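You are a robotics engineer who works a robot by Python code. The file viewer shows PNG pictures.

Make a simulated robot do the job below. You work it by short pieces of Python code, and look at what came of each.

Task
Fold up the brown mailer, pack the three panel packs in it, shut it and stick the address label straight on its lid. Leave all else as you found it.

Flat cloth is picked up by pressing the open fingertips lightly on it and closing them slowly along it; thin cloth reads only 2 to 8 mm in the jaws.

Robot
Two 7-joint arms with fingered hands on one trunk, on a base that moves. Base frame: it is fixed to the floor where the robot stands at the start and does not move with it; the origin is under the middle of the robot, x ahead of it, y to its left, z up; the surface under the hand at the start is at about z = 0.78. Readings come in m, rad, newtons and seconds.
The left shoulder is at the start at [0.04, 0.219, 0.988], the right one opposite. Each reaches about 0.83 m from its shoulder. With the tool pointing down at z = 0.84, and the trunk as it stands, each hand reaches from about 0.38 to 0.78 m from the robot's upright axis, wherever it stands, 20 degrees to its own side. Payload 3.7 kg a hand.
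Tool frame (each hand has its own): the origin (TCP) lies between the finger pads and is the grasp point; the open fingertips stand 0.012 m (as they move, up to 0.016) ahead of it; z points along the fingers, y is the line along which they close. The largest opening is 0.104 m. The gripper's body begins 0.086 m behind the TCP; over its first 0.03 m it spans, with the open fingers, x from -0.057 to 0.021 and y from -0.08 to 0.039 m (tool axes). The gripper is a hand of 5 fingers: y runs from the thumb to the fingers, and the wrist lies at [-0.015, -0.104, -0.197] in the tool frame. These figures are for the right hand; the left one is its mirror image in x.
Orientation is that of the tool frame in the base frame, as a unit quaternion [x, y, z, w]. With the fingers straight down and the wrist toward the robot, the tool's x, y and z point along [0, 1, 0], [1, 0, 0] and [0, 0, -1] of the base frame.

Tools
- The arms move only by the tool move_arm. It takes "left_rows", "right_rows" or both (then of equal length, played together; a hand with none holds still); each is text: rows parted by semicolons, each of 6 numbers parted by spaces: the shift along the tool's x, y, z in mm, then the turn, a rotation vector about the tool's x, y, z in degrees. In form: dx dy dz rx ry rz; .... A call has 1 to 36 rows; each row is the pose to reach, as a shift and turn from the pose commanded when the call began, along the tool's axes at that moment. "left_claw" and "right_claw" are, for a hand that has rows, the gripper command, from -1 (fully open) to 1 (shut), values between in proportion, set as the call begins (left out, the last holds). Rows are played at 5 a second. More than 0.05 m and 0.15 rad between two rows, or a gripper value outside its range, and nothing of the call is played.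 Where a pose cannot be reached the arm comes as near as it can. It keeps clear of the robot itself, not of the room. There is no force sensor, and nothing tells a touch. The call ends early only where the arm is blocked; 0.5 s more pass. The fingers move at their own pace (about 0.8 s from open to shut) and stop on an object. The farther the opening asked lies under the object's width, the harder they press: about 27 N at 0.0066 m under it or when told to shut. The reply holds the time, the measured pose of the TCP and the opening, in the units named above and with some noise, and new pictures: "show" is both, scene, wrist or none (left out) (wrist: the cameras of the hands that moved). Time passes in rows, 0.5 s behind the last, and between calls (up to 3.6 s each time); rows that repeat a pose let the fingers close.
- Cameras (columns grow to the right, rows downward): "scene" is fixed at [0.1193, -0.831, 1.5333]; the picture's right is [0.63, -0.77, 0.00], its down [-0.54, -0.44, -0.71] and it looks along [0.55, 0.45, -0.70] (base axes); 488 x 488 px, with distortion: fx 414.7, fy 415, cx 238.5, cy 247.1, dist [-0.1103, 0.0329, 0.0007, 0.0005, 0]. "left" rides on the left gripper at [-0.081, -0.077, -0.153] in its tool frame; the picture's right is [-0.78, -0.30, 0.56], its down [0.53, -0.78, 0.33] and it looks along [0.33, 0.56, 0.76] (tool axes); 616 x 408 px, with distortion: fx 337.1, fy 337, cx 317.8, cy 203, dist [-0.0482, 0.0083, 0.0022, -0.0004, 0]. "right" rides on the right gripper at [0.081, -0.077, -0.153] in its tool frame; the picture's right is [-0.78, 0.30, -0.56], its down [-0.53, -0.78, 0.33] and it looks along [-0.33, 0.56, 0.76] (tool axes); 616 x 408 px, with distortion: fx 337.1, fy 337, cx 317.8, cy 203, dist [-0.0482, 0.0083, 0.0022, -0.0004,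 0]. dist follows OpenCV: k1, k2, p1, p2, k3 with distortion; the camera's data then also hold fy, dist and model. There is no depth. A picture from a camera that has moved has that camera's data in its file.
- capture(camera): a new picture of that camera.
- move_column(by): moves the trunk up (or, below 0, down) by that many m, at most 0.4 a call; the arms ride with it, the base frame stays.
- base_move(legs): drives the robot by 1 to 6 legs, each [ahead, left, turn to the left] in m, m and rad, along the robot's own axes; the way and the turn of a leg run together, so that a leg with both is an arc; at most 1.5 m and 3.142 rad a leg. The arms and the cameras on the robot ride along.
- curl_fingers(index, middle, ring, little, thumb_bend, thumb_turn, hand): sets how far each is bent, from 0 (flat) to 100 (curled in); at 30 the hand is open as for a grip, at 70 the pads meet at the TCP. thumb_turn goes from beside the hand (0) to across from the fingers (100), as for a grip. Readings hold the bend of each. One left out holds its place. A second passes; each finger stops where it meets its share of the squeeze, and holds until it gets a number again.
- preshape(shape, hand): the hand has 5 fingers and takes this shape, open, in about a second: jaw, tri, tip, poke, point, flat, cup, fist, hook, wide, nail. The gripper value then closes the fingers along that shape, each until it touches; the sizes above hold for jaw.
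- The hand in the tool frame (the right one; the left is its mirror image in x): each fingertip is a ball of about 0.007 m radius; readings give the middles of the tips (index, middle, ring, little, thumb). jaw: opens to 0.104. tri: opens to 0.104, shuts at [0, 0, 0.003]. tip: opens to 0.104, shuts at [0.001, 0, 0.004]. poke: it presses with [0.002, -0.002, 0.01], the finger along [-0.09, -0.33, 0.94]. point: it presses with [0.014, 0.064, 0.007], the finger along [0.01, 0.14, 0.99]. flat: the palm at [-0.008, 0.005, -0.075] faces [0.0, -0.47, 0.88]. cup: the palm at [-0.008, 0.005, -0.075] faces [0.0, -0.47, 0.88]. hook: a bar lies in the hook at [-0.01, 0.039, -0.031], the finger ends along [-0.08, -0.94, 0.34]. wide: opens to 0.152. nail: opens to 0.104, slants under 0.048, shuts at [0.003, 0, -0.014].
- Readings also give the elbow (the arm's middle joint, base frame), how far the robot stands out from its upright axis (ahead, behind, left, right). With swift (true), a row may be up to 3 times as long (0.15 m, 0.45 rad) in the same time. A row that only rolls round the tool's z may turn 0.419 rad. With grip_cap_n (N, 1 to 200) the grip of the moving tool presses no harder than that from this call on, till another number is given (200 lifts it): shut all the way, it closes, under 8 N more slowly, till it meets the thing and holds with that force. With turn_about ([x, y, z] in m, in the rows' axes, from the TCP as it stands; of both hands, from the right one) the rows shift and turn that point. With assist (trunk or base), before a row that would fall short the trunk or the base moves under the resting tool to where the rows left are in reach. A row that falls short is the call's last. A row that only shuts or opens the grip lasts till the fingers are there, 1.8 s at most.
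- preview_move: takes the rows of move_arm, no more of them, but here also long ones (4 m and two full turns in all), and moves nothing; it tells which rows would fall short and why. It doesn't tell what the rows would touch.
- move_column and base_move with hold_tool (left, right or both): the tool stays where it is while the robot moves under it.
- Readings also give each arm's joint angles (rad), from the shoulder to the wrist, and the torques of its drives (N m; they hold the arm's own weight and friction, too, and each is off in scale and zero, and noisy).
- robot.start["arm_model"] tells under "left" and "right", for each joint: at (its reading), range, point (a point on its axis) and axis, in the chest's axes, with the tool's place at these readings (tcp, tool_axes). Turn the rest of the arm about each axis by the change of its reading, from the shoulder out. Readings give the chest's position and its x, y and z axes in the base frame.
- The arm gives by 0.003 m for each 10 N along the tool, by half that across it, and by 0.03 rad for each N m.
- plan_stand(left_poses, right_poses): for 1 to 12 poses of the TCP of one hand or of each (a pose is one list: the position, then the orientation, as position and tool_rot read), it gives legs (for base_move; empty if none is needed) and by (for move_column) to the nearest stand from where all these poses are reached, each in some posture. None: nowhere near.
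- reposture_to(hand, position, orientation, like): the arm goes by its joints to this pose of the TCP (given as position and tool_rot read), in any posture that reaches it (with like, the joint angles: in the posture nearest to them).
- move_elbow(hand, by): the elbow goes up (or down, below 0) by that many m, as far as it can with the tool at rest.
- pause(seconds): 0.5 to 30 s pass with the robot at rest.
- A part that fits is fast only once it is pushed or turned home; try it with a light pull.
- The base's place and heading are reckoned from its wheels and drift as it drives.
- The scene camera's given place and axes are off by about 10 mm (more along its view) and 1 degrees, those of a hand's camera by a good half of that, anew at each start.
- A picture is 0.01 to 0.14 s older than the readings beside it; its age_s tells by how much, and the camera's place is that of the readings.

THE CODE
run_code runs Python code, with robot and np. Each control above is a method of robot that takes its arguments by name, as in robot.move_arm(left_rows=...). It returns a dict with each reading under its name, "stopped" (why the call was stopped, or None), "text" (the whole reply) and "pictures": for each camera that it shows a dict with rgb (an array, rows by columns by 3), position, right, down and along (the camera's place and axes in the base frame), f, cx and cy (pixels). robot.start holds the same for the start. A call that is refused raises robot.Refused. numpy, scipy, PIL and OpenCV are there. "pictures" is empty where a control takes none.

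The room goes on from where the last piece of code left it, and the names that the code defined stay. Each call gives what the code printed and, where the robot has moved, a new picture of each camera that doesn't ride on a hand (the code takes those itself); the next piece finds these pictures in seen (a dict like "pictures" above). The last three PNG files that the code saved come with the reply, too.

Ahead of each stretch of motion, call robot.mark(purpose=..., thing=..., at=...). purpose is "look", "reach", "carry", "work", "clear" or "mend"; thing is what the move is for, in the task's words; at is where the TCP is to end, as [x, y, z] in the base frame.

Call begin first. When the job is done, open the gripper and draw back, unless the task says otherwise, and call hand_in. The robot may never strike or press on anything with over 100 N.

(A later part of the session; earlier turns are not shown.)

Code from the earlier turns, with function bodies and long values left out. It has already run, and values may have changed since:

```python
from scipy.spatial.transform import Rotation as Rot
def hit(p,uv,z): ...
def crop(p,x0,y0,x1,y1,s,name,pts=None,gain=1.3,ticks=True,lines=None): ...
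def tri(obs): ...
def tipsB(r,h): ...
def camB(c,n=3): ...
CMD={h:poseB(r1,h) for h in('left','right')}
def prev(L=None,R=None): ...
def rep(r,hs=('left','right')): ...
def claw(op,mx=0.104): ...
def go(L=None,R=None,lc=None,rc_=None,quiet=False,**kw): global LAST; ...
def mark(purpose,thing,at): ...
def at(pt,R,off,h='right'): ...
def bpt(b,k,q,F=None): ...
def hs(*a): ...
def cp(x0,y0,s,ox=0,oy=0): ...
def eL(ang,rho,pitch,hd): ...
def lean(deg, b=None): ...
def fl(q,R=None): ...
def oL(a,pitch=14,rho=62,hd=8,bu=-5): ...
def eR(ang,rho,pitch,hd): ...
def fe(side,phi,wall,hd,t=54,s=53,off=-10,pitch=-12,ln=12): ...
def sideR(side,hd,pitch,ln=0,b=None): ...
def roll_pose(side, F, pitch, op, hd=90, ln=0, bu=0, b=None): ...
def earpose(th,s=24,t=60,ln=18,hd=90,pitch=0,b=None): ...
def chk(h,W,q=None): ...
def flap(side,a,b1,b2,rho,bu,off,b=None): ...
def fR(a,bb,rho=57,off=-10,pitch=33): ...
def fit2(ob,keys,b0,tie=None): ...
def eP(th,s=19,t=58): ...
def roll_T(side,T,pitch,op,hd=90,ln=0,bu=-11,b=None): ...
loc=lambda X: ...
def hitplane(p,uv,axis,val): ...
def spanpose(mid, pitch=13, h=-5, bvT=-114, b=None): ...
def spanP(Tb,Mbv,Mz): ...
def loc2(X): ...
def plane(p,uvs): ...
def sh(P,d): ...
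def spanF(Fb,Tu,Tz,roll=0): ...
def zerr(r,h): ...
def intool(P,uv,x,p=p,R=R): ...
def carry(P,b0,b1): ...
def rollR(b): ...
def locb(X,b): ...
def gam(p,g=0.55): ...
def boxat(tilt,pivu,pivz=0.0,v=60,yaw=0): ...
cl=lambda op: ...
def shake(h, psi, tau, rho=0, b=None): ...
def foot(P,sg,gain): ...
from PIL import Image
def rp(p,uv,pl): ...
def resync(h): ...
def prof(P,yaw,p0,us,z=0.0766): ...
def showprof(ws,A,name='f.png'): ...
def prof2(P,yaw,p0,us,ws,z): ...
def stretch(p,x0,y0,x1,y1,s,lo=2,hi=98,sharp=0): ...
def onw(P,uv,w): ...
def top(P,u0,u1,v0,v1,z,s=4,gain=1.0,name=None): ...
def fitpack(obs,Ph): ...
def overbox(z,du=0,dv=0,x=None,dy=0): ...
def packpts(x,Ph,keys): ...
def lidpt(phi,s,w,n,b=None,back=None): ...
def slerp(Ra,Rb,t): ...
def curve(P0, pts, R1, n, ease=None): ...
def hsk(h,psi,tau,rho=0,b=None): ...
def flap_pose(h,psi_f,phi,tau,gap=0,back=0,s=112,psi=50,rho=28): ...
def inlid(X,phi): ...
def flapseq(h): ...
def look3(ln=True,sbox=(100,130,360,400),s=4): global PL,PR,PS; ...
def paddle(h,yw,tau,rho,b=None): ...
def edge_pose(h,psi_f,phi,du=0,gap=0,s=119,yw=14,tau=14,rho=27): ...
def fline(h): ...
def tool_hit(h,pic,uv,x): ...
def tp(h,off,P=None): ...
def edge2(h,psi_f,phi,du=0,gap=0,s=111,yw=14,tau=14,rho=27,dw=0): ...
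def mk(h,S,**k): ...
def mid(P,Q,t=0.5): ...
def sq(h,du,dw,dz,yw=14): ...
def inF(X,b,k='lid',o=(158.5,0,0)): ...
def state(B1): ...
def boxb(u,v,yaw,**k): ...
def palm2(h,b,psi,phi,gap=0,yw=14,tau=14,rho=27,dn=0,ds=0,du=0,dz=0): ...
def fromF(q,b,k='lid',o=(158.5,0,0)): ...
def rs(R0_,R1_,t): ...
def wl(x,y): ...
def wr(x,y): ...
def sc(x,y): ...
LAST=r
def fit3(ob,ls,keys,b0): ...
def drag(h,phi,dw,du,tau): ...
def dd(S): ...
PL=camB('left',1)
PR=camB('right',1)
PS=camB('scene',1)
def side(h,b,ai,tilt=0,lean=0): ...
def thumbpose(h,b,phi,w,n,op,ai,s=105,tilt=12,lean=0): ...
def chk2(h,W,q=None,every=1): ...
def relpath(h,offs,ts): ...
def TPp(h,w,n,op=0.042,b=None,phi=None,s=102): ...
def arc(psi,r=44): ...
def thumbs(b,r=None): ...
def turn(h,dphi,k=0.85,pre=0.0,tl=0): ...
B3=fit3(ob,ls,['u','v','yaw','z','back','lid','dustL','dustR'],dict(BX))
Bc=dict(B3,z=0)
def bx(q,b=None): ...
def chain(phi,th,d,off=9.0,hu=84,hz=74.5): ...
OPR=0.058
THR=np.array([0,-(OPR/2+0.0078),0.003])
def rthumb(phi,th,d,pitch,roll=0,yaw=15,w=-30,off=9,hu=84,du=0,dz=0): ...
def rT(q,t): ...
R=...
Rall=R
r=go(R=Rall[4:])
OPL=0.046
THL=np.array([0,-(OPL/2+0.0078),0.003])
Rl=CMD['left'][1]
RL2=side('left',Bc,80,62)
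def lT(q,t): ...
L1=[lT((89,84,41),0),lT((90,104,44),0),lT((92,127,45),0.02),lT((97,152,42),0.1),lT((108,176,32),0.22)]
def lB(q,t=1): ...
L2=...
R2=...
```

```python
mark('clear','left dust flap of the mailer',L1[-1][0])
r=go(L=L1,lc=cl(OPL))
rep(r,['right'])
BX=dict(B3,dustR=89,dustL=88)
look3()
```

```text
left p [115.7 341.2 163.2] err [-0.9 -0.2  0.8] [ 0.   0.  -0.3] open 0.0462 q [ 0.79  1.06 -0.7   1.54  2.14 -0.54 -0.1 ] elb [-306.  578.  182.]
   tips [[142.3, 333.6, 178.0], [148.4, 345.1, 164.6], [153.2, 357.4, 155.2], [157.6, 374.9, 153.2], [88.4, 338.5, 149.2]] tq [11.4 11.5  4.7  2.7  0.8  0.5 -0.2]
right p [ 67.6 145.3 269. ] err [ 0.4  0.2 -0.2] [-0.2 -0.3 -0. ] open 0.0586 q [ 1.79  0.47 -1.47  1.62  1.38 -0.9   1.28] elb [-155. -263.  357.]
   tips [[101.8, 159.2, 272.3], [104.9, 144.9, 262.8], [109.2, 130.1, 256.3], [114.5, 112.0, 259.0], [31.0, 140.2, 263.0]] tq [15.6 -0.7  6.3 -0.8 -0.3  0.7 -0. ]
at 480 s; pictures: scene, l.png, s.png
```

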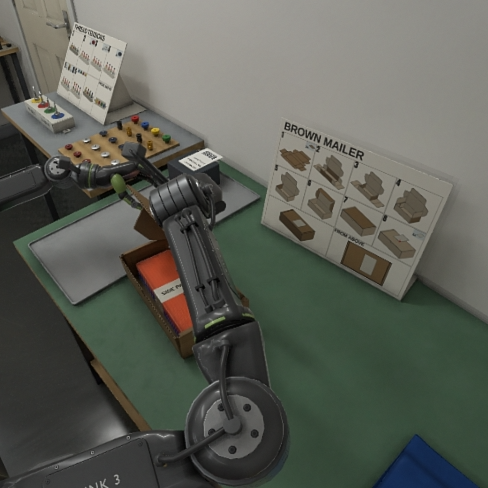

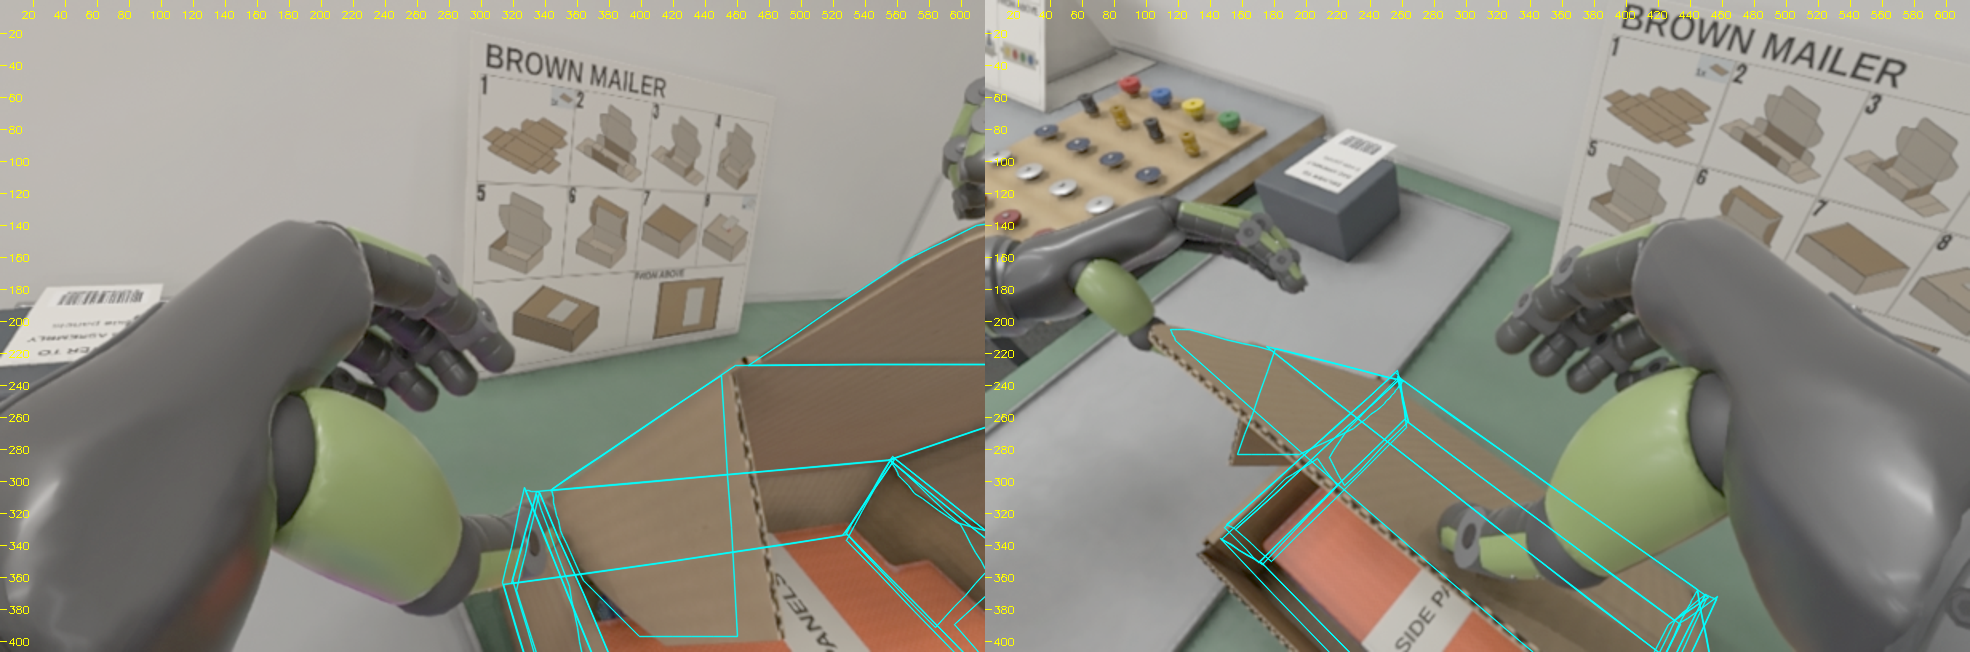

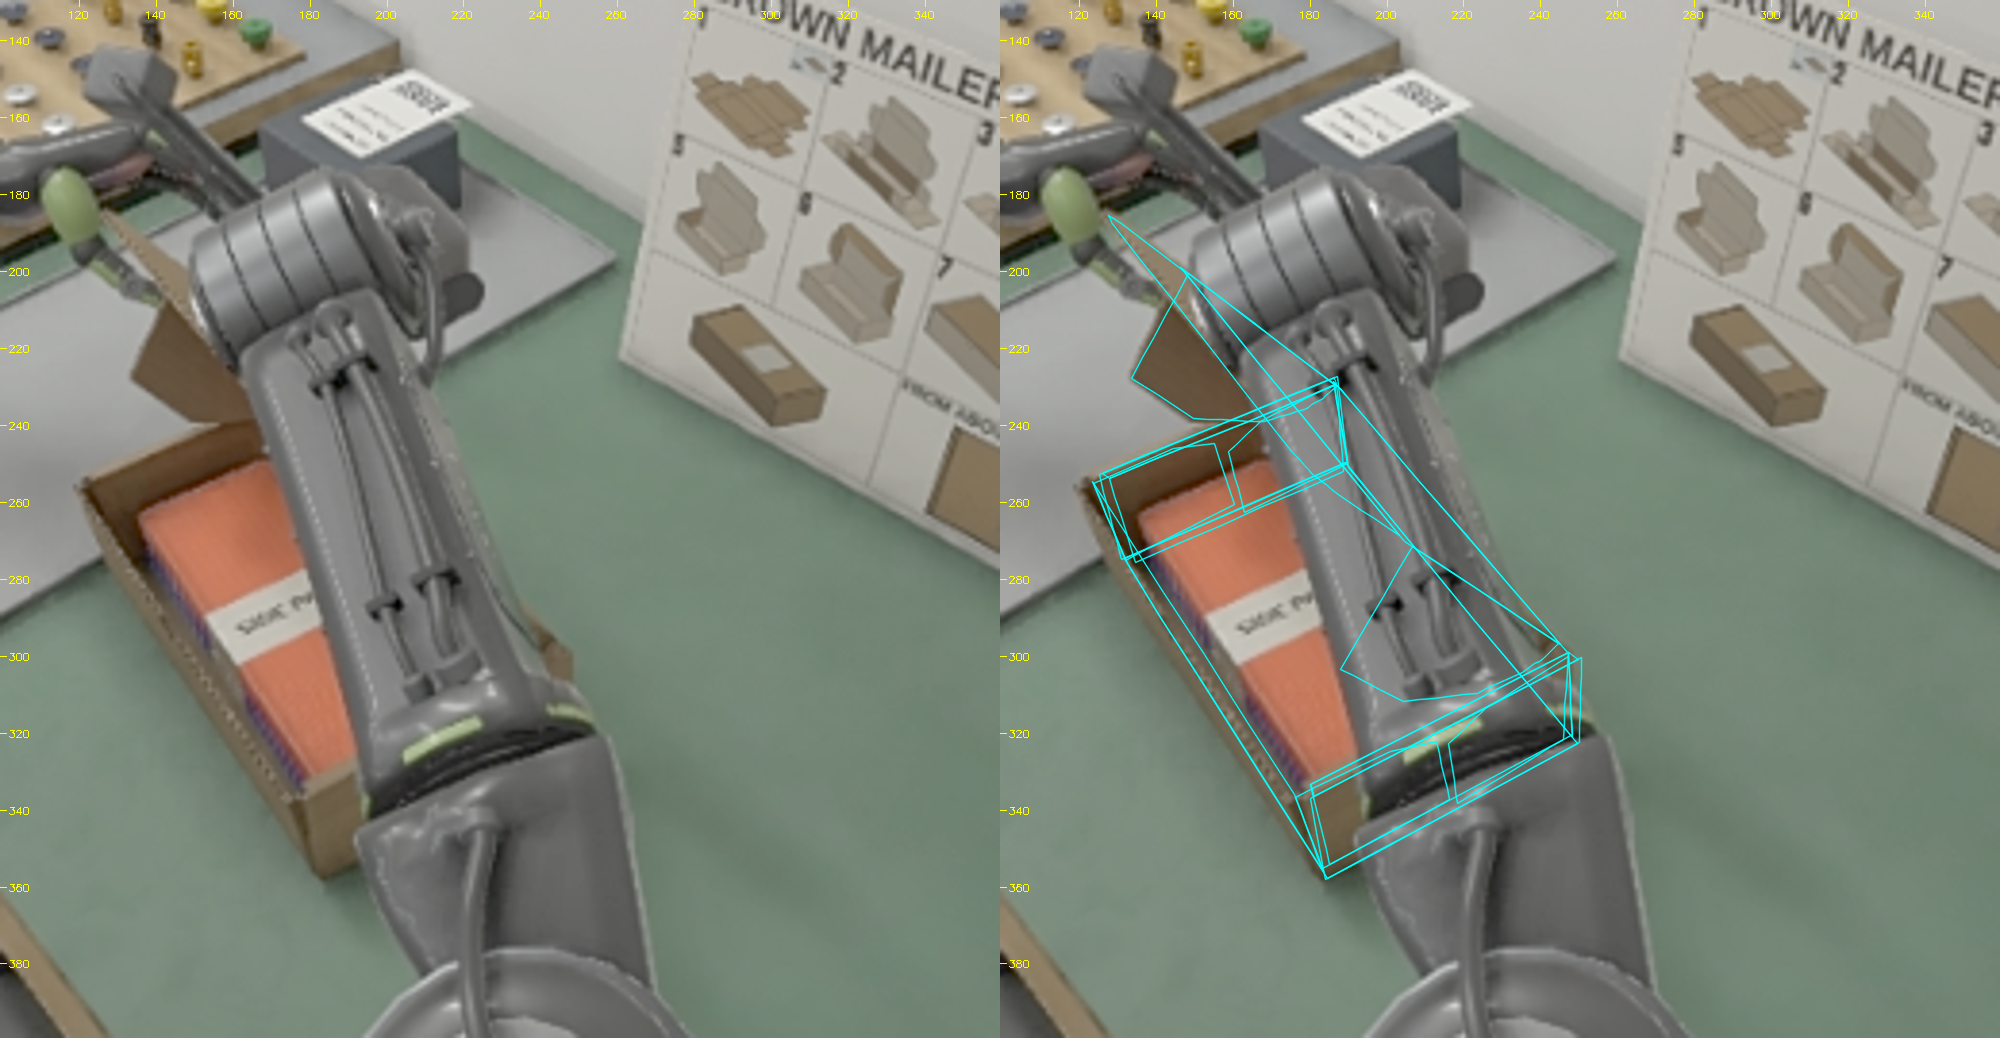

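```python
ob=[(PS,'front',(-158.5,134),sc(75,485)),(PS,'front',(-158.5,-134),sc(289,797)),(PS,'base',(-80.5,-139),sc(324,880)),(PS,'dustL',(286,196),sc(131,376)),
(PL,'lid',(317,126.5),wl(743,360)),(PL,'dustL',(310,126.5),wl(733,378)),(PL,'dustL',(286,196),wl(781,641)),(PL,'back',(158.5,-130),wl(893,459)),(PL,'back',(158.5,130),wl(545,490)),
(PR,'dustL',(286,196),wr(1233,463)),(PR,'front',(-158.5,134),wr(1199,553))]
ls=[(PR,'tuck',(388,104),(388,-104),wr(1250,421)),(PR,'tuck',(388,104),(388,-104),wr(1500,620))]
B4=fit3(ob,ls,['u','v','yaw','z','tilt','back','lid','dustL'],dict(BX))
print(180-B4['back']-B4['lid'],(bpt(B4,'base',[(80.5,0,0),(-80.5,0,0)])*1000).round(1))
print(inF(tipsB(LAST,'right')[4],B4))
BX=B4; look3()
```

```text
{'u': 62.3, 'v': 166.9, 'yaw': -8.1, 'z': 0.0, 'tilt': -0.9, 'back': 89.4, 'lid': 32.6, 'dustL': 95.1} res [-1.0, 0.3, -2.1, 0.2, -1.9, 0.0, -2.1, 1.2, 3.5, 1.0, -0.0, -3.6, -0.4, -0.6, -1.3, -0.9, -1.4, 3.7, -0.2, 1.6, 2.3, -0.6, 2.8, -0.9]
58.01494351389004 [[142.  155.6   1.3]
 [-17.3 178.2  -1.2]]
[212.584 -30.836  -9.649]
at 480 s; pictures: l.png, s.png
```

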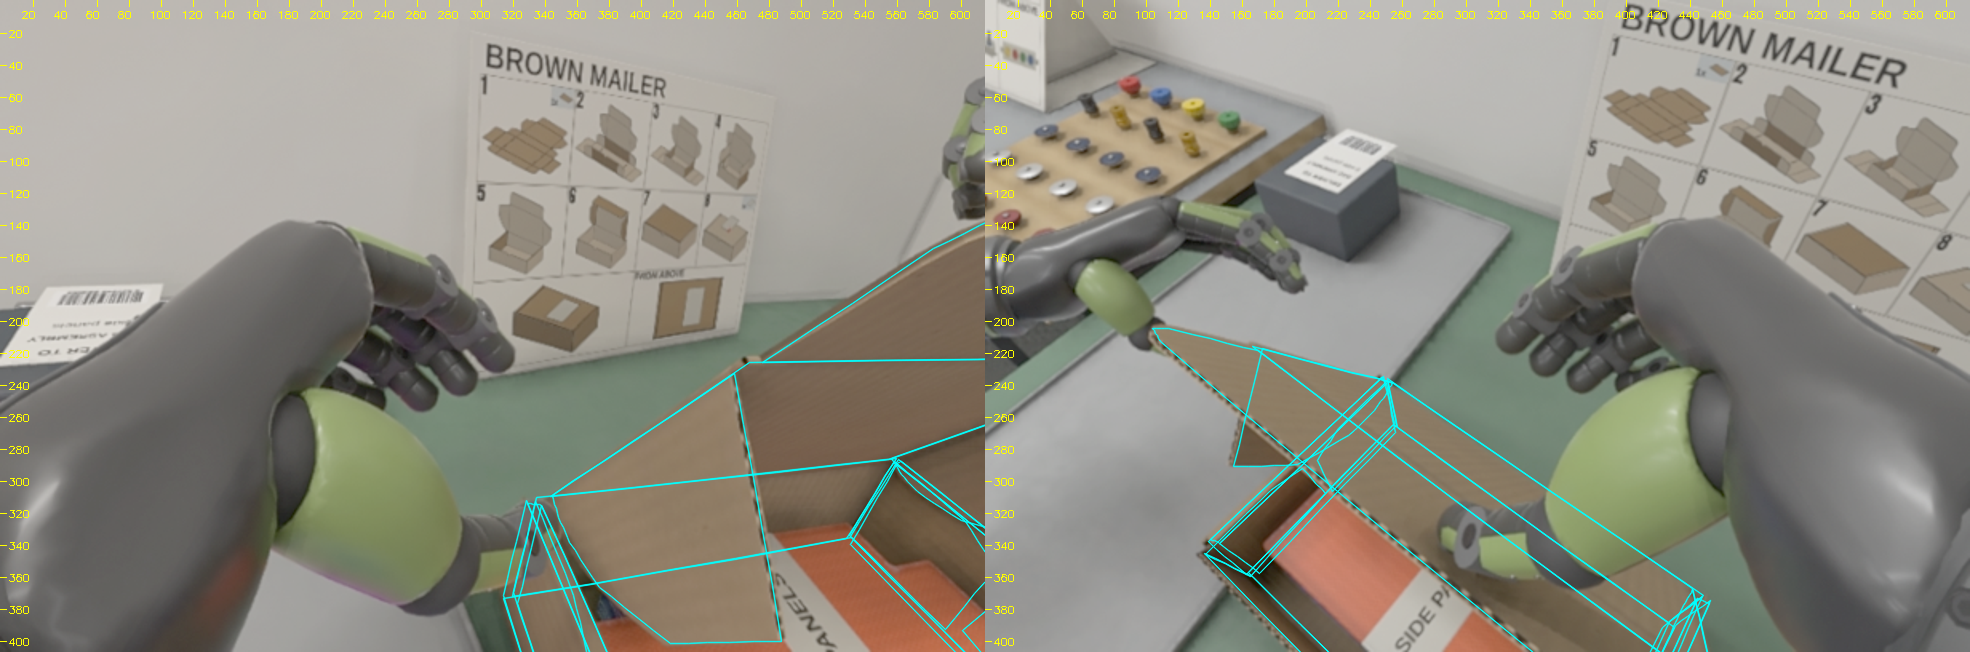

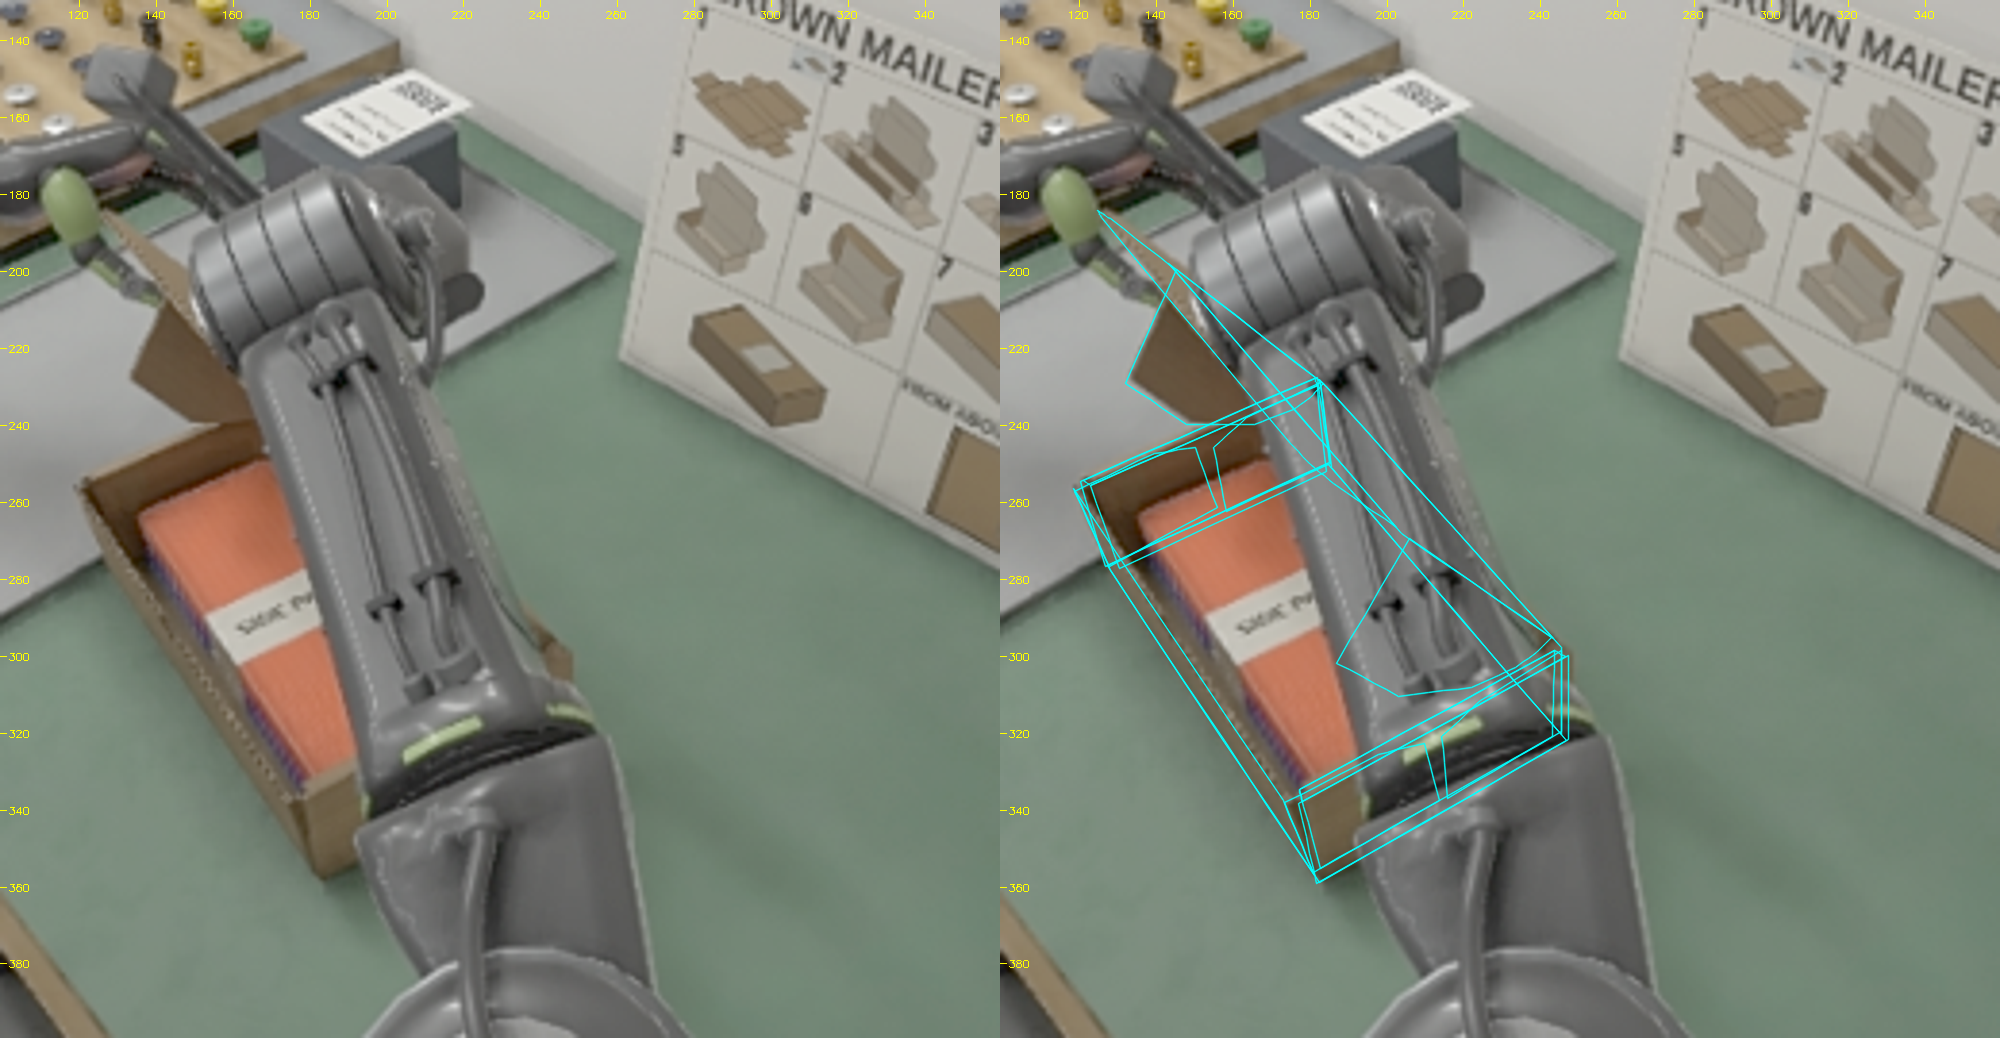

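```python
a=crop(gam(PL),300,210,520,408,4.6,None,gain=1.4); b=crop(gam(PR),90,190,290,408,4.2,None,gain=1.4)
Image.fromarray(hs(a,b)).save('l.png')
a=crop(gam(PS),110,175,190,295,8,None,gain=1.4); b=crop(gam(PS),150,290,220,370,12,None,gain=1.4)
Image.fromarray(hs(a,b)).save('s.png')
```

```text
at 480 s; pictures: l.png, s.png
```

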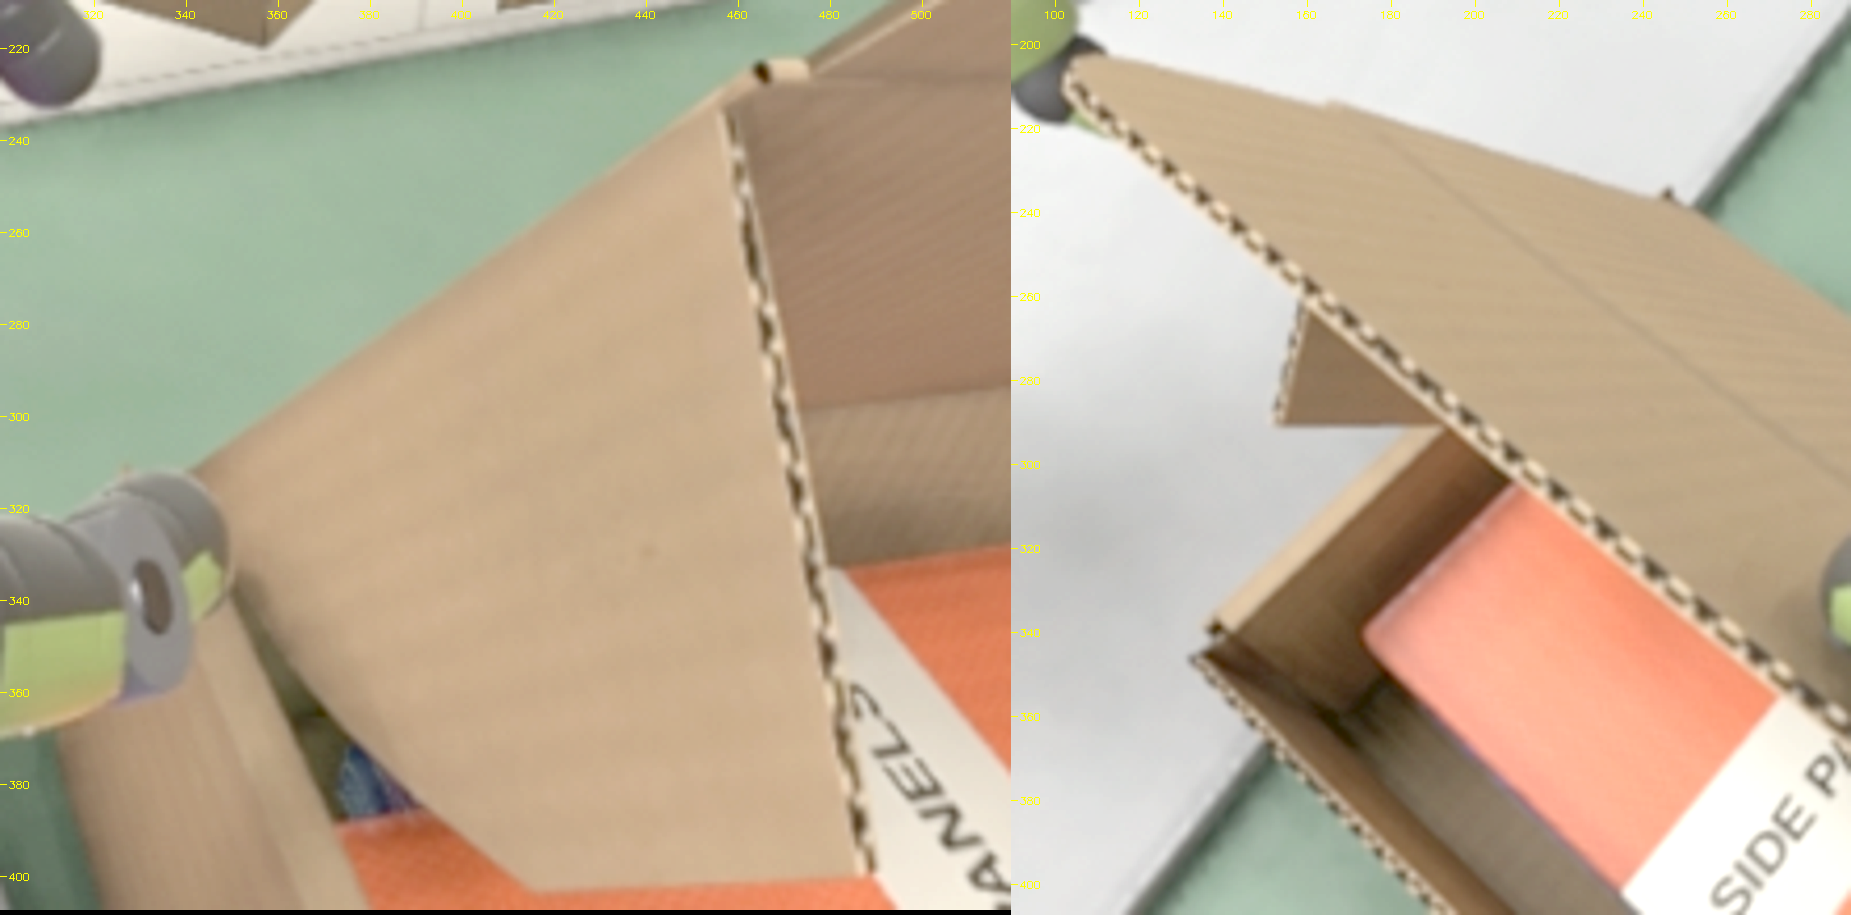

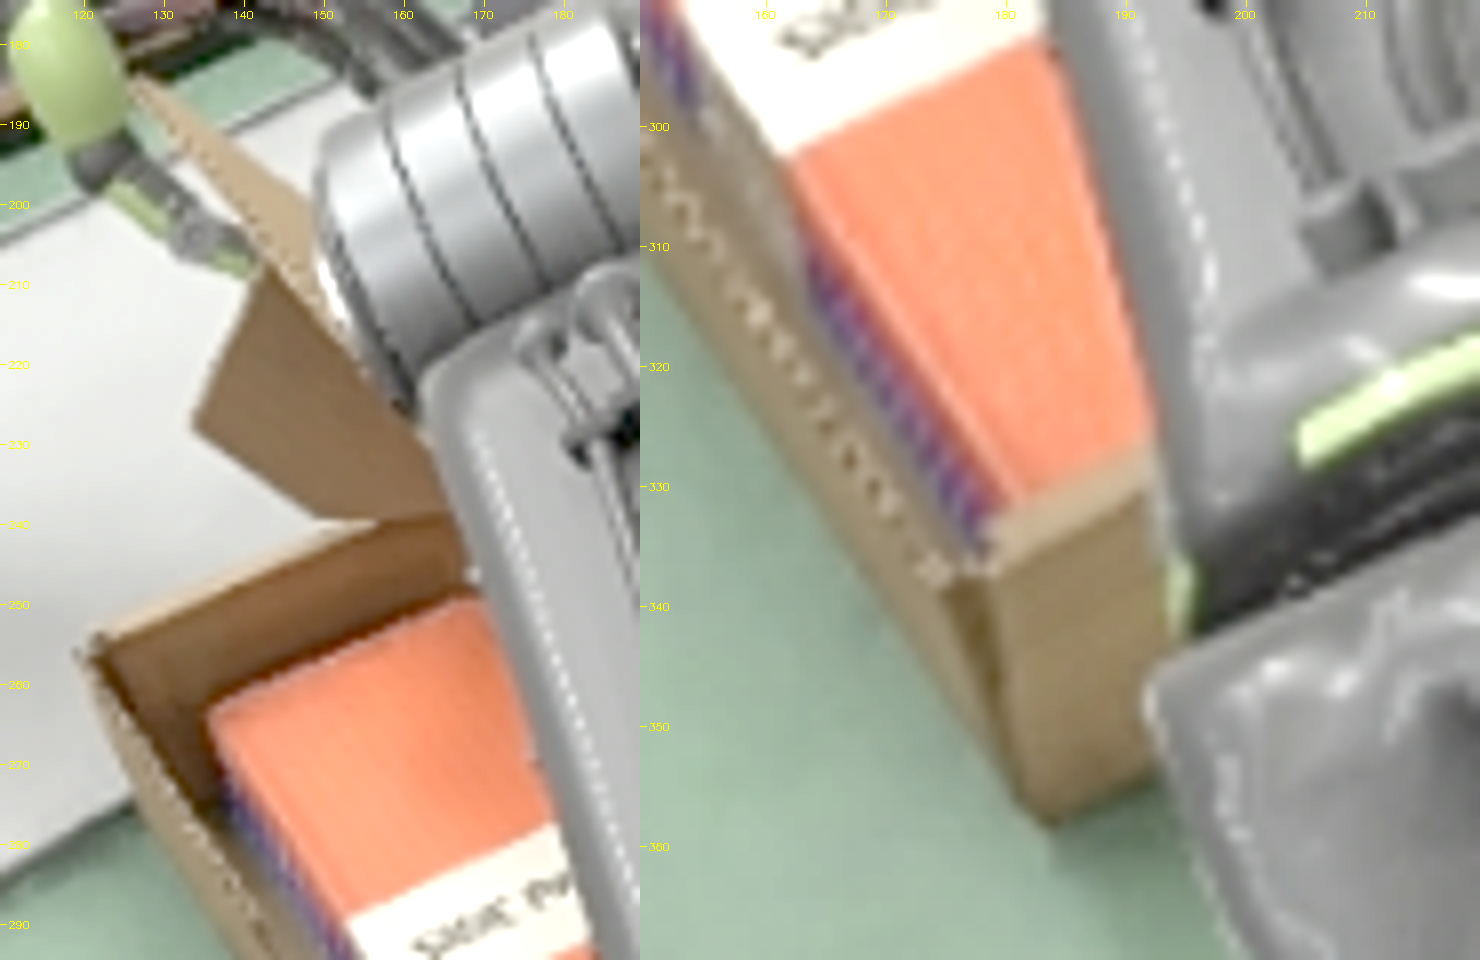

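```python
pts={'flapcorner':[(PL,(488.5,399.5)),(PR,(153.5,290.5)),(PS,(133.5,228))],
'flapv2':[(PL,(417,403)),(PS,(149,239.3))],
'lidcorner':[(PL,(465,225)),(PR,(165.5,214))],
'packFL':[(PR,(174,340)),(PS,(135.7,263))],
'wallFL':[(PR,(138.5,338)),(PS,(121.8,254.5))],
'frontFL':[(PR,(132.5,346)),(PS,(119.3,256.7))],
'backL':[(PL,(327,311)),(PR,(246.5,235))]}
for k,o in pts.items():
    X,e=tri(o); print(k,locb(X,B4).round(1),[x.tolist() for x in e])
    if len(o)==3:
        X,e=tri(o[:2]); print('  wrists only',locb(X,B4).round(1),[x.tolist() for x in e])
# pack end line and wall inner top edge as seen by right cam
for uv in[(174,340),(211,305)]: print('pack end',locb(hit(PR,[uv],0.0435)[0],B4).round(1))
for uv in[(142,339.5),(193,292)]: print('wall inner',locb(hit(PR,[uv],0.0765)[0],B4).round(1))
for uv in[(135.7,263),(166,249.5)]: print('pack end S',locb(hit(PS,[uv],0.0435)[0],B4).round(1))
for uv in[(123,255),(157,240)]: print('wall inner S',locb(hit(PS,[uv],0.0765)[0],B4).round(1))
for uv in[(350,338),(379,404)]: print('wall inner L',locb(hit(PL,[uv],0.0765)[0],B4).round(1))
```

```text
flapcorner [-43.9 120.3 150.5] [[-1.4, -3.2], [1.9, -0.8], [-1.2, 0.4]]
  wrists only [-45.4 120.9 150.6] [[0.1, 0.1], [0.0, -0.0]]
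flapv2 [-13.3 120.6 100. ] [[-1.0, -2.6], [-0.5, 0.4]]
lidcorner [ -2.3 128.2 212.9] [[-0.2, -0.3], [-0.0, 0.2]]
packFL [-58.7 119.6  50.6] [[1.9, -0.7], [-0.9, -0.0]]
wallFL [-80.6 136.7  77.8] [[2.0, -0.5], [-0.8, -0.1]]
frontFL [-88.7 134.5  77.3] [[2.8, -0.7], [-1.2, -0.2]]
backL [ 80.7 140.1  77. ] [[0.8, 1.5], [0.2, -1.0]]
pack end [-60.4 123.5  44.4]
pack end [ -6.5 121.7  43.6]
wall inner [-80.9 133.8  77.8]
wall inner [-13.5 133.2  76.7]
pack end S [-55.5 124.6  44.4]
pack end S [ 25.7 124.9  43.1]
wall inner S [-77.5 132.2  77.7]
wall inner S [ 10.9 133.4  76.3]
wall inner L [ 54.5 130.3  75.6]
wall inner L [  1.4 131.1  76.5]
at 480 s; pictures: none, as the robot has not moved
```

```python
PL0=PL
r=robot.pause(seconds=6); LAST=r
PL=camB('left',6)
a=crop(gam(PL0),400,210,520,408,5,None,gain=1.4); b=crop(gam(PL),400,210,520,408,5,None,gain=1.4)
Image.fromarray(hs(a,b)).save('l.png')
print(PL0['position'],PL['position'])
```

```text
[-0.01   0.418  0.275] [-0.01   0.418  0.275]
at 486 s; pictures: scene, l.png
```

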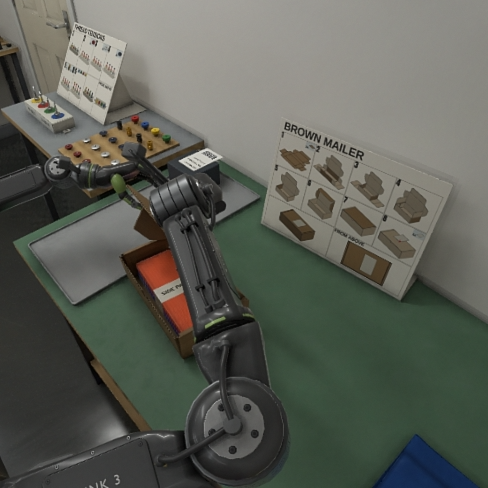

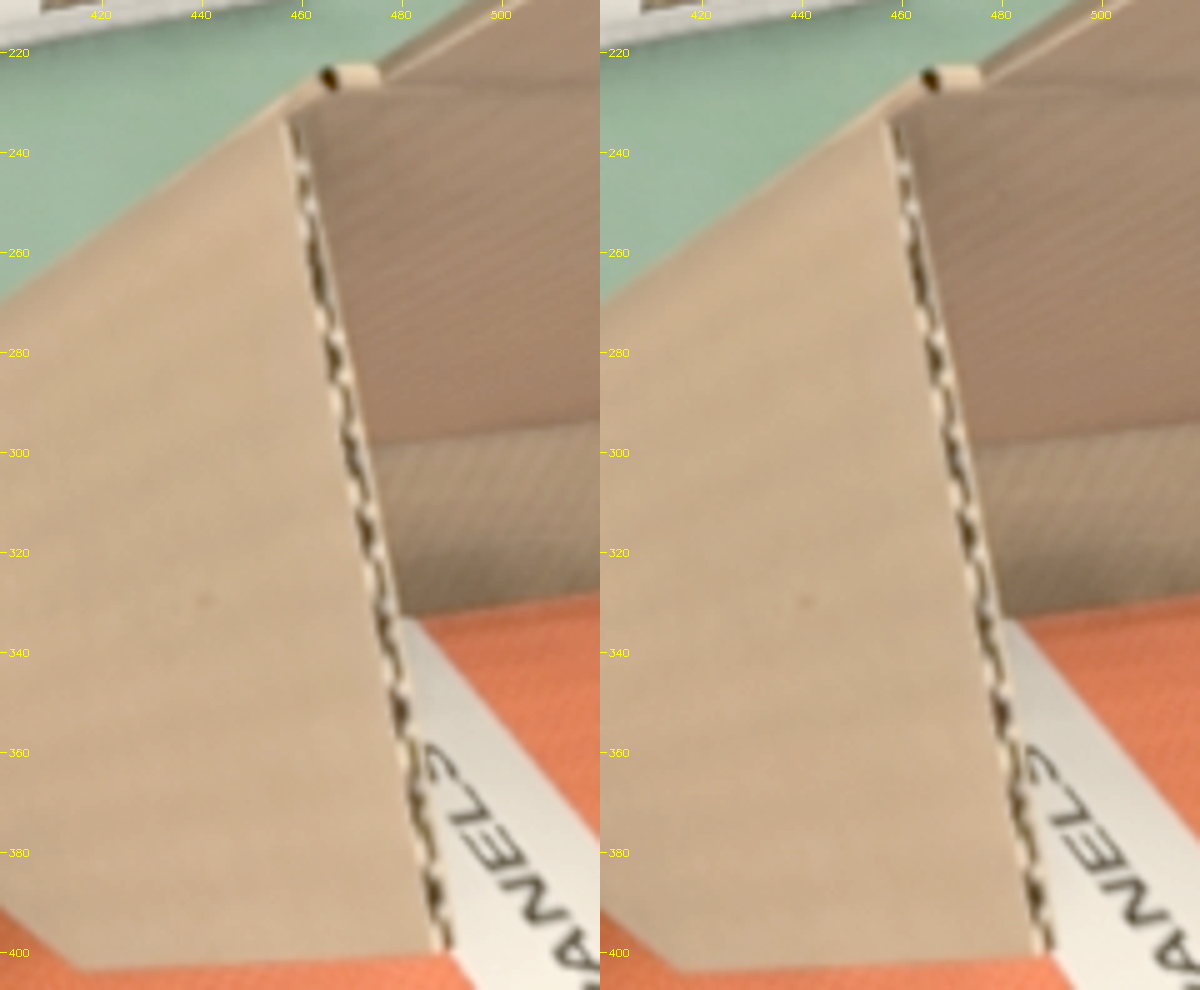

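```python
Bc=dict(B4,z=0,tilt=0)
RG=side('left',Bc,35,20); Rl=CMD['left'][1]
print(Rot.from_matrix(RG@Rl.T).magnitude()*57.3, locb(tp('left',THL,CMD['left']),Bc))
def lG(q,t=1): return at(bx(q),rs(Rl,RG,t),THL,'left')
L=[lG((-28,180,142),.14),lG((-52,178,134),.28),lG((-74,172,126),.42),lG((-90,162,119),.56),lG((-98,148,114),.7),lG((-97,132,110),.84),lG((-88,118,108),.95),lG((-70,110,107),1),lG((-48,109,106),1)]
R=[rthumb(f,0,d_,p_,r_,20-(B4['yaw']-B3['yaw']),off=o_,hu=81,w=-31) for f,d_,p_,r_,o_ in[(55,54.5,6,34,9.7),(51,55,8,33,9.7),(47,56,10,32,9.7),(43,57,12,30,9.6),(39,58,14,29,9.5),(36,58.5,16,28,9.5),(33,59,18,27,9.4),(32,59,19,26,9.4),(32,59,19,26,9.4)]]
print(locb(tp('right',THR,CMD['right']),Bc),locb(tp('right',THR,R[0]),Bc))
chk2('left',L,every=3)
JL=[THL,(0,-0.042,-0.018),(0,-0.05,-0.048),(0.013,-0.031,-0.085),(0.006,0.03,0.004),(-0.043,0.032,-0.015),(0.081,-0.077,-0.153)]
for P in L[3:]: print([locb(tp('left',t,P),Bc).round(0).tolist() for t in JL])
for f in(32,26,20):
    b=dict(Bc,lid=180-Bc['back']-f); print(f,[locb(X,Bc).round(0).tolist() for X in bpt(b,'dustL',[(310,126.5),(286,197),(229,197)])])
prev(L,R)
```

```text
52.19970887644024 [  2.316 174.405 148.204]
[-27.203 -31.016 263.599] [-33.226 -31.    254.543]
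Traceback (most recent call last):
  File "code324", line 8, in <module>
    chk2('left',L,every=3)
    ~~~~^^^^^^^^^^^^^^^^^^
  File "code297", line 5, in chk2
    if i%every==every-1 or i==len(W)-1: print(' ',(P[0]*1000).round(0),np.round(q,2),'e %.4f m %.2f'%(e,margin(q).min()),'elb',(fkB(h,q)[2][3]*1000).round(0))
                                                                                                        ~~~~~~^^^
  File "code10", line 5, in margin
    def margin(q): return np.minimum(q-RG[:,0],RG[:,1]-q)
                                     ~^~~~~~~~
ValueError: operands could not be broadcast together with shapes (7,) (3,)
at 486 s; pictures: none, as the robot has not moved
```

```python
RGD=RG.copy()
am=robot.start['arm_model']; print(am['left'].keys() if isinstance(am['left'],dict) else type(am['left']))
try:
    RG=np.array(am['left']['range'],float); RG2=np.array(am['right']['range'],float)
except Exception as e:
    print(e); print(str(am['left'])[:600])
print(RG,RG2)
```

```text
dict_keys(['at', 'range', 'point', 'axis', 'slides', 'tcp', 'tool_axes'])
[[-1.152  2.967]
 [-0.401  2.566]
 [-2.566  2.566]
 [ 0.035  2.513]
 [-2.862  2.862]
 [-2.007  2.007]
 [-3.002  3.002]] [[-1.152  2.967]
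 [-0.401  2.566]
 [-2.566  2.566]
 [ 0.035  2.513]
 [-2.862  2.862]
 [-2.007  2.007]
 [-3.002  3.002]]
at 486 s; pictures: none, as the robot has not moved
```

```python
def lG(q,t=1): return at(bx(q),rs(Rl,RGD,t),THL,'left')
chk2('left',L,every=3)
JL=[THL,(0,-0.042,-0.018),(0,-0.05,-0.048),(0.013,-0.031,-0.085),(0.006,0.03,0.004),(-0.043,0.032,-0.015),(0.081,-0.077,-0.153)]
for P in L[3:]: print([locb(tp('left',t,P),Bc).round(0).tolist() for t in JL])
for f in(32,26,20):
    b=dict(Bc,lid=180-Bc['back']-f); print(f,[locb(X,Bc).round(0).tolist() for X in bpt(b,'dustL',[(310,126.5),(286,197),(229,197)])])
prev(L,R)
```

```text
[ 40. 361. 136.] [ 0.81  1.46 -1.13  2.    2.4   0.13  0.05] e 0.0001 m 0.46 elb [-388.  623.  258.]
  [  7. 333. 114.] [ 0.82  1.43 -1.29  2.3   2.8   0.72 -0.15] e 0.0001 m 0.06 elb [-382.  621.  248.]
  [ 49. 306. 107.] [ 1.9   1.04 -2.52  2.22  2.81  1.05  0.35] e 0.0351 m 0.05 elb [-266.  576.  329.]
 max step 0.69
[[-90.0, 162.0, 119.0], [-112.0, 170.0, 125.0], [-136.0, 186.0, 136.0], [-142.0, 217.0, 166.0], [-41.0, 193.0, 137.0], [-54.0, 229.0, 101.0], [-214.0, 207.0, 244.0]]
[[-98.0, 148.0, 114.0], [-120.0, 154.0, 120.0], [-146.0, 168.0, 131.0], [-154.0, 200.0, 159.0], [-52.0, 185.0, 128.0], [-70.0, 217.0, 91.0], [-222.0, 188.0, 240.0]]
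[[-97.0, 132.0, 110.0], [-119.0, 136.0, 117.0], [-146.0, 148.0, 127.0], [-157.0, 181.0, 154.0], [-54.0, 175.0, 120.0], [-77.0, 202.0, 82.0], [-221.0, 168.0, 238.0]]
[[-88.0, 118.0, 108.0], [-111.0, 121.0, 115.0], [-138.0, 131.0, 125.0], [-151.0, 164.0, 151.0], [-49.0, 165.0, 115.0], [-75.0, 188.0, 76.0], [-212.0, 150.0, 237.0]]
[[-70.0, 110.0, 107.0], [-93.0, 112.0, 114.0], [-120.0, 122.0, 124.0], [-134.0, 155.0, 149.0], [-33.0, 158.0, 112.0], [-60.0, 180.0, 73.0], [-194.0, 140.0, 236.0]]
[[-48.0, 109.0, 106.0], [-71.0, 111.0, 113.0], [-98.0, 121.0, 123.0], [-112.0, 154.0, 148.0], [-11.0, 157.0, 111.0], [-38.0, 179.0, 72.0], [-172.0, 139.0, 235.0]]
32 [[-47.0, 126.0, 158.0], [-64.0, 120.0, 86.0], [-16.0, 120.0, 56.0]]
26 [[-55.0, 126.0, 144.0], [-64.0, 120.0, 71.0], [-13.0, 120.0, 46.0]]
20 [[-61.0, 126.0, 130.0], [-63.0, 120.0, 56.0], [-9.0, 120.0, 36.0]]
every row is in reach
left fingertips at the last pose, as now bent (base frame): [[0.554, -0.177, 0.896], [0.55, -0.172, 0.88], [0.545, -0.164, 0.865], [0.536, -0.151, 0.856], [0.504, -0.213, 0.89]]
right fingertips at the last pose, as now bent (base frame): [[0.485, -0.325, 1.007], [0.489, -0.34, 1.0], [0.492, -0.356, 0.996], [0.493, -0.375, 1.002], [0.417, -0.334, 0.981]]
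at 486 s; pictures: scene
```

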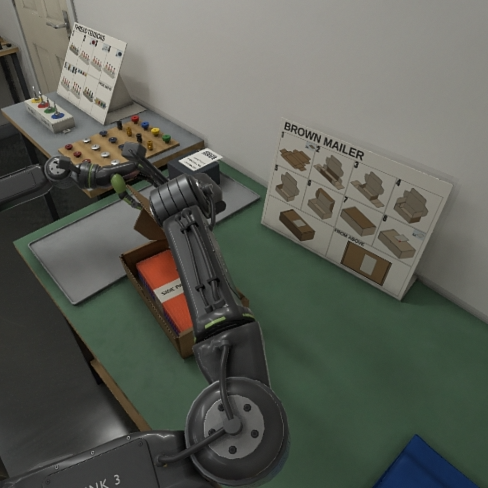

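```python
Rm1=side('left',Bc,68,44); RGD=side('left',Bc,37,28)
print(Rot.from_matrix(Rm1@Rl.T).magnitude()*57.3,Rot.from_matrix(Rm1@RGD.T).magnitude()*57.3)
def lG(q,t=2): return at(bx(q),rs(Rl,Rm1,t) if t<=1 else rs(Rm1,RGD,t-1),THL,'left')
L=[lG((-8,180,145),.25),lG((-22,182,141),.5),lG((-38,180,136),.75),lG((-56,176,130),1),lG((-74,168,124),1.2),lG((-87,155,118),1.4),lG((-92,140,113),1.6),lG((-88,124,109),1.8),lG((-72,111,106),1.95),lG((-48,109,105),2)]
R=[rthumb(f,0,d_,p_,r_,20-(B4['yaw']-B3['yaw']),off=o_,hu=81,w=-31) for f,d_,p_,r_,o_ in[(55,54.5,6,34,9.7),(51,55,8,33,9.7),(47,56,10,32,9.7),(43,57,12,30,9.6),(39,58,14,29,9.5),(36,58.5,16,28,9.5),(33.5,59,18,27,9.4),(32,59,19,26,9.4),(32,59,19,26,9.4),(32,59,19,26,9.4)]]
chk2('left',L,every=1)
for P in L[5:]: print([locb(tp('left',t,P),Bc).round(0).tolist() for t in JL])
prev(L,R)
```

```text
29.829500041952514 34.79791100390883
  [108. 350. 156.] [ 0.89  1.15 -0.85  1.61  1.99 -0.48  0.18] e 0.0000 m 0.87 elb [-313.  592.  208.]
  [ 95. 356. 149.] [ 0.98  1.22 -0.99  1.69  1.8  -0.47  0.5 ] e 0.0000 m 0.82 elb [-323.  602.  229.]
  [ 80. 358. 141.] [ 1.06  1.27 -1.07  1.77  1.6  -0.53  0.81] e 0.0001 m 0.74 elb [-332.  607.  243.]
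  [ 61. 359. 132.] [ 1.09  1.31 -1.11  1.86  1.44 -0.62  1.06] e 0.0001 m 0.66 elb [-340.  611.  251.]
  [ 41. 356. 126.] [ 1.03  1.39 -1.12  2.01  1.15 -0.52  1.43] e 0.0001 m 0.51 elb [-365.  619.  258.]
  [ 25. 348. 120.] [ 0.93  1.44 -1.1   2.14  0.74 -0.52  1.89] e 0.0001 m 0.37 elb [-379.  622.  260.]
  [ 16. 337. 115.] [ 0.83  1.43 -1.07  2.24  0.4  -0.62  2.28] e 0.0000 m 0.27 elb [-380.  621.  253.]
  [ 15. 323. 111.] [ 0.77  1.36 -1.06  2.3   0.18 -0.79  2.5 ] e 0.0000 m 0.21 elb [-367.  616.  235.]
  [ 27. 310. 108.] [ 0.75  1.25 -1.06  2.3   0.09 -0.94  2.58] e 0.0000 m 0.22 elb [-346.  605.  210.]
  [ 50. 305. 106.] [ 0.78  1.17 -1.06  2.23  0.1  -0.96  2.56] e 0.0000 m 0.28 elb [-328.  594.  196.]
 max step 0.47
[[-87.0, 155.0, 118.0], [-106.0, 162.0, 131.0], [-126.0, 177.0, 149.0], [-123.0, 205.0, 182.0], [-34.0, 186.0, 123.0], [-58.0, 224.0, 96.0], [-169.0, 188.0, 277.0]]
[[-92.0, 140.0, 113.0], [-112.0, 146.0, 125.0], [-134.0, 159.0, 141.0], [-135.0, 189.0, 173.0], [-43.0, 176.0, 118.0], [-69.0, 211.0, 89.0], [-183.0, 171.0, 267.0]]
[[-88.0, 124.0, 109.0], [-109.0, 128.0, 120.0], [-133.0, 140.0, 135.0], [-139.0, 170.0, 166.0], [-44.0, 166.0, 114.0], [-72.0, 196.0, 82.0], [-188.0, 152.0, 258.0]]
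[[-72.0, 111.0, 106.0], [-93.0, 114.0, 116.0], [-119.0, 124.0, 130.0], [-128.0, 155.0, 160.0], [-31.0, 156.0, 111.0], [-61.0, 183.0, 77.0], [-178.0, 135.0, 252.0]]
[[-48.0, 109.0, 105.0], [-70.0, 111.0, 115.0], [-96.0, 121.0, 129.0], [-105.0, 152.0, 158.0], [-8.0, 155.0, 110.0], [-39.0, 181.0, 75.0], [-155.0, 132.0, 250.0]]
every row is in reach
left fingertips at the last pose, as now bent (base frame): [[0.555, -0.179, 0.894], [0.551, -0.173, 0.879], [0.544, -0.163, 0.866], [0.536, -0.148, 0.859], [0.504, -0.213, 0.889]]
right fingertips at the last pose, as now bent (base frame): [[0.485, -0.325, 1.007], [0.489, -0.34, 1.0], [0.492, -0.356, 0.996], [0.493, -0.375, 1.002], [0.417, -0.334, 0.981]]
at 486 s; pictures: scene
```

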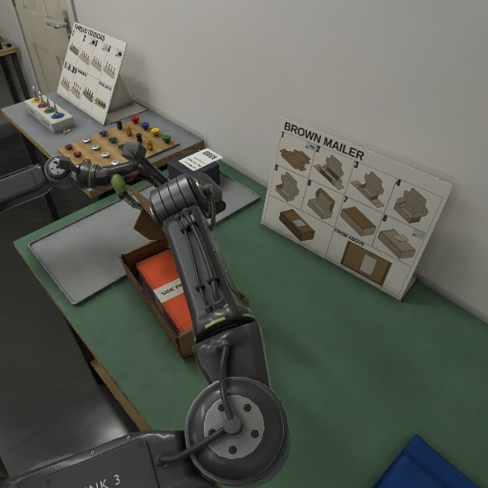

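```python
Lall=L
mark('work','lid of the mailer',R[7][0])
r=go(L=L[:8],R=R[:8])
BX=dict(Bc,lid=180-Bc['back']-32,z=-2)
look3()
```

```text
left p [ 14.9 322.8 109.5] err [-0.2 -0.5 -1.4] [ 0.   0.1 -0. ] open 0.0462 q [ 0.74  1.36 -1.04  2.3   0.18 -0.78  2.5 ] elb [-372.  615.  239.]
   tips [[42.9, 336.4, 113.1], [36.6, 344.4, 97.4], [29.9, 353.6, 85.9], [21.5, 368.9, 80.9], [-6.9, 301.2, 107.8]] tq [ 8.1 11.3  3.9  1.7 -0.7  0.2 -0.2]
right p [ -5.7 154.8 211.9] err [ 0.3 -0.3 -0.3] [-0.2 -0.  -0.2] open 0.0573 q [ 1.74  0.49 -1.58  2.09  0.74 -1.07  1.77] elb [-154. -266.  339.]
   tips [[27.1, 168.3, 222.6], [31.8, 153.0, 215.8], [37.0, 137.5, 212.1], [40.5, 119.6, 218.0], [-39.2, 149.2, 196.4]] tq [13.9 -0.4  6.  -1.1 -0.6  0.4 -0. ]
at 488 s; pictures: scene, l.png, s.png
```

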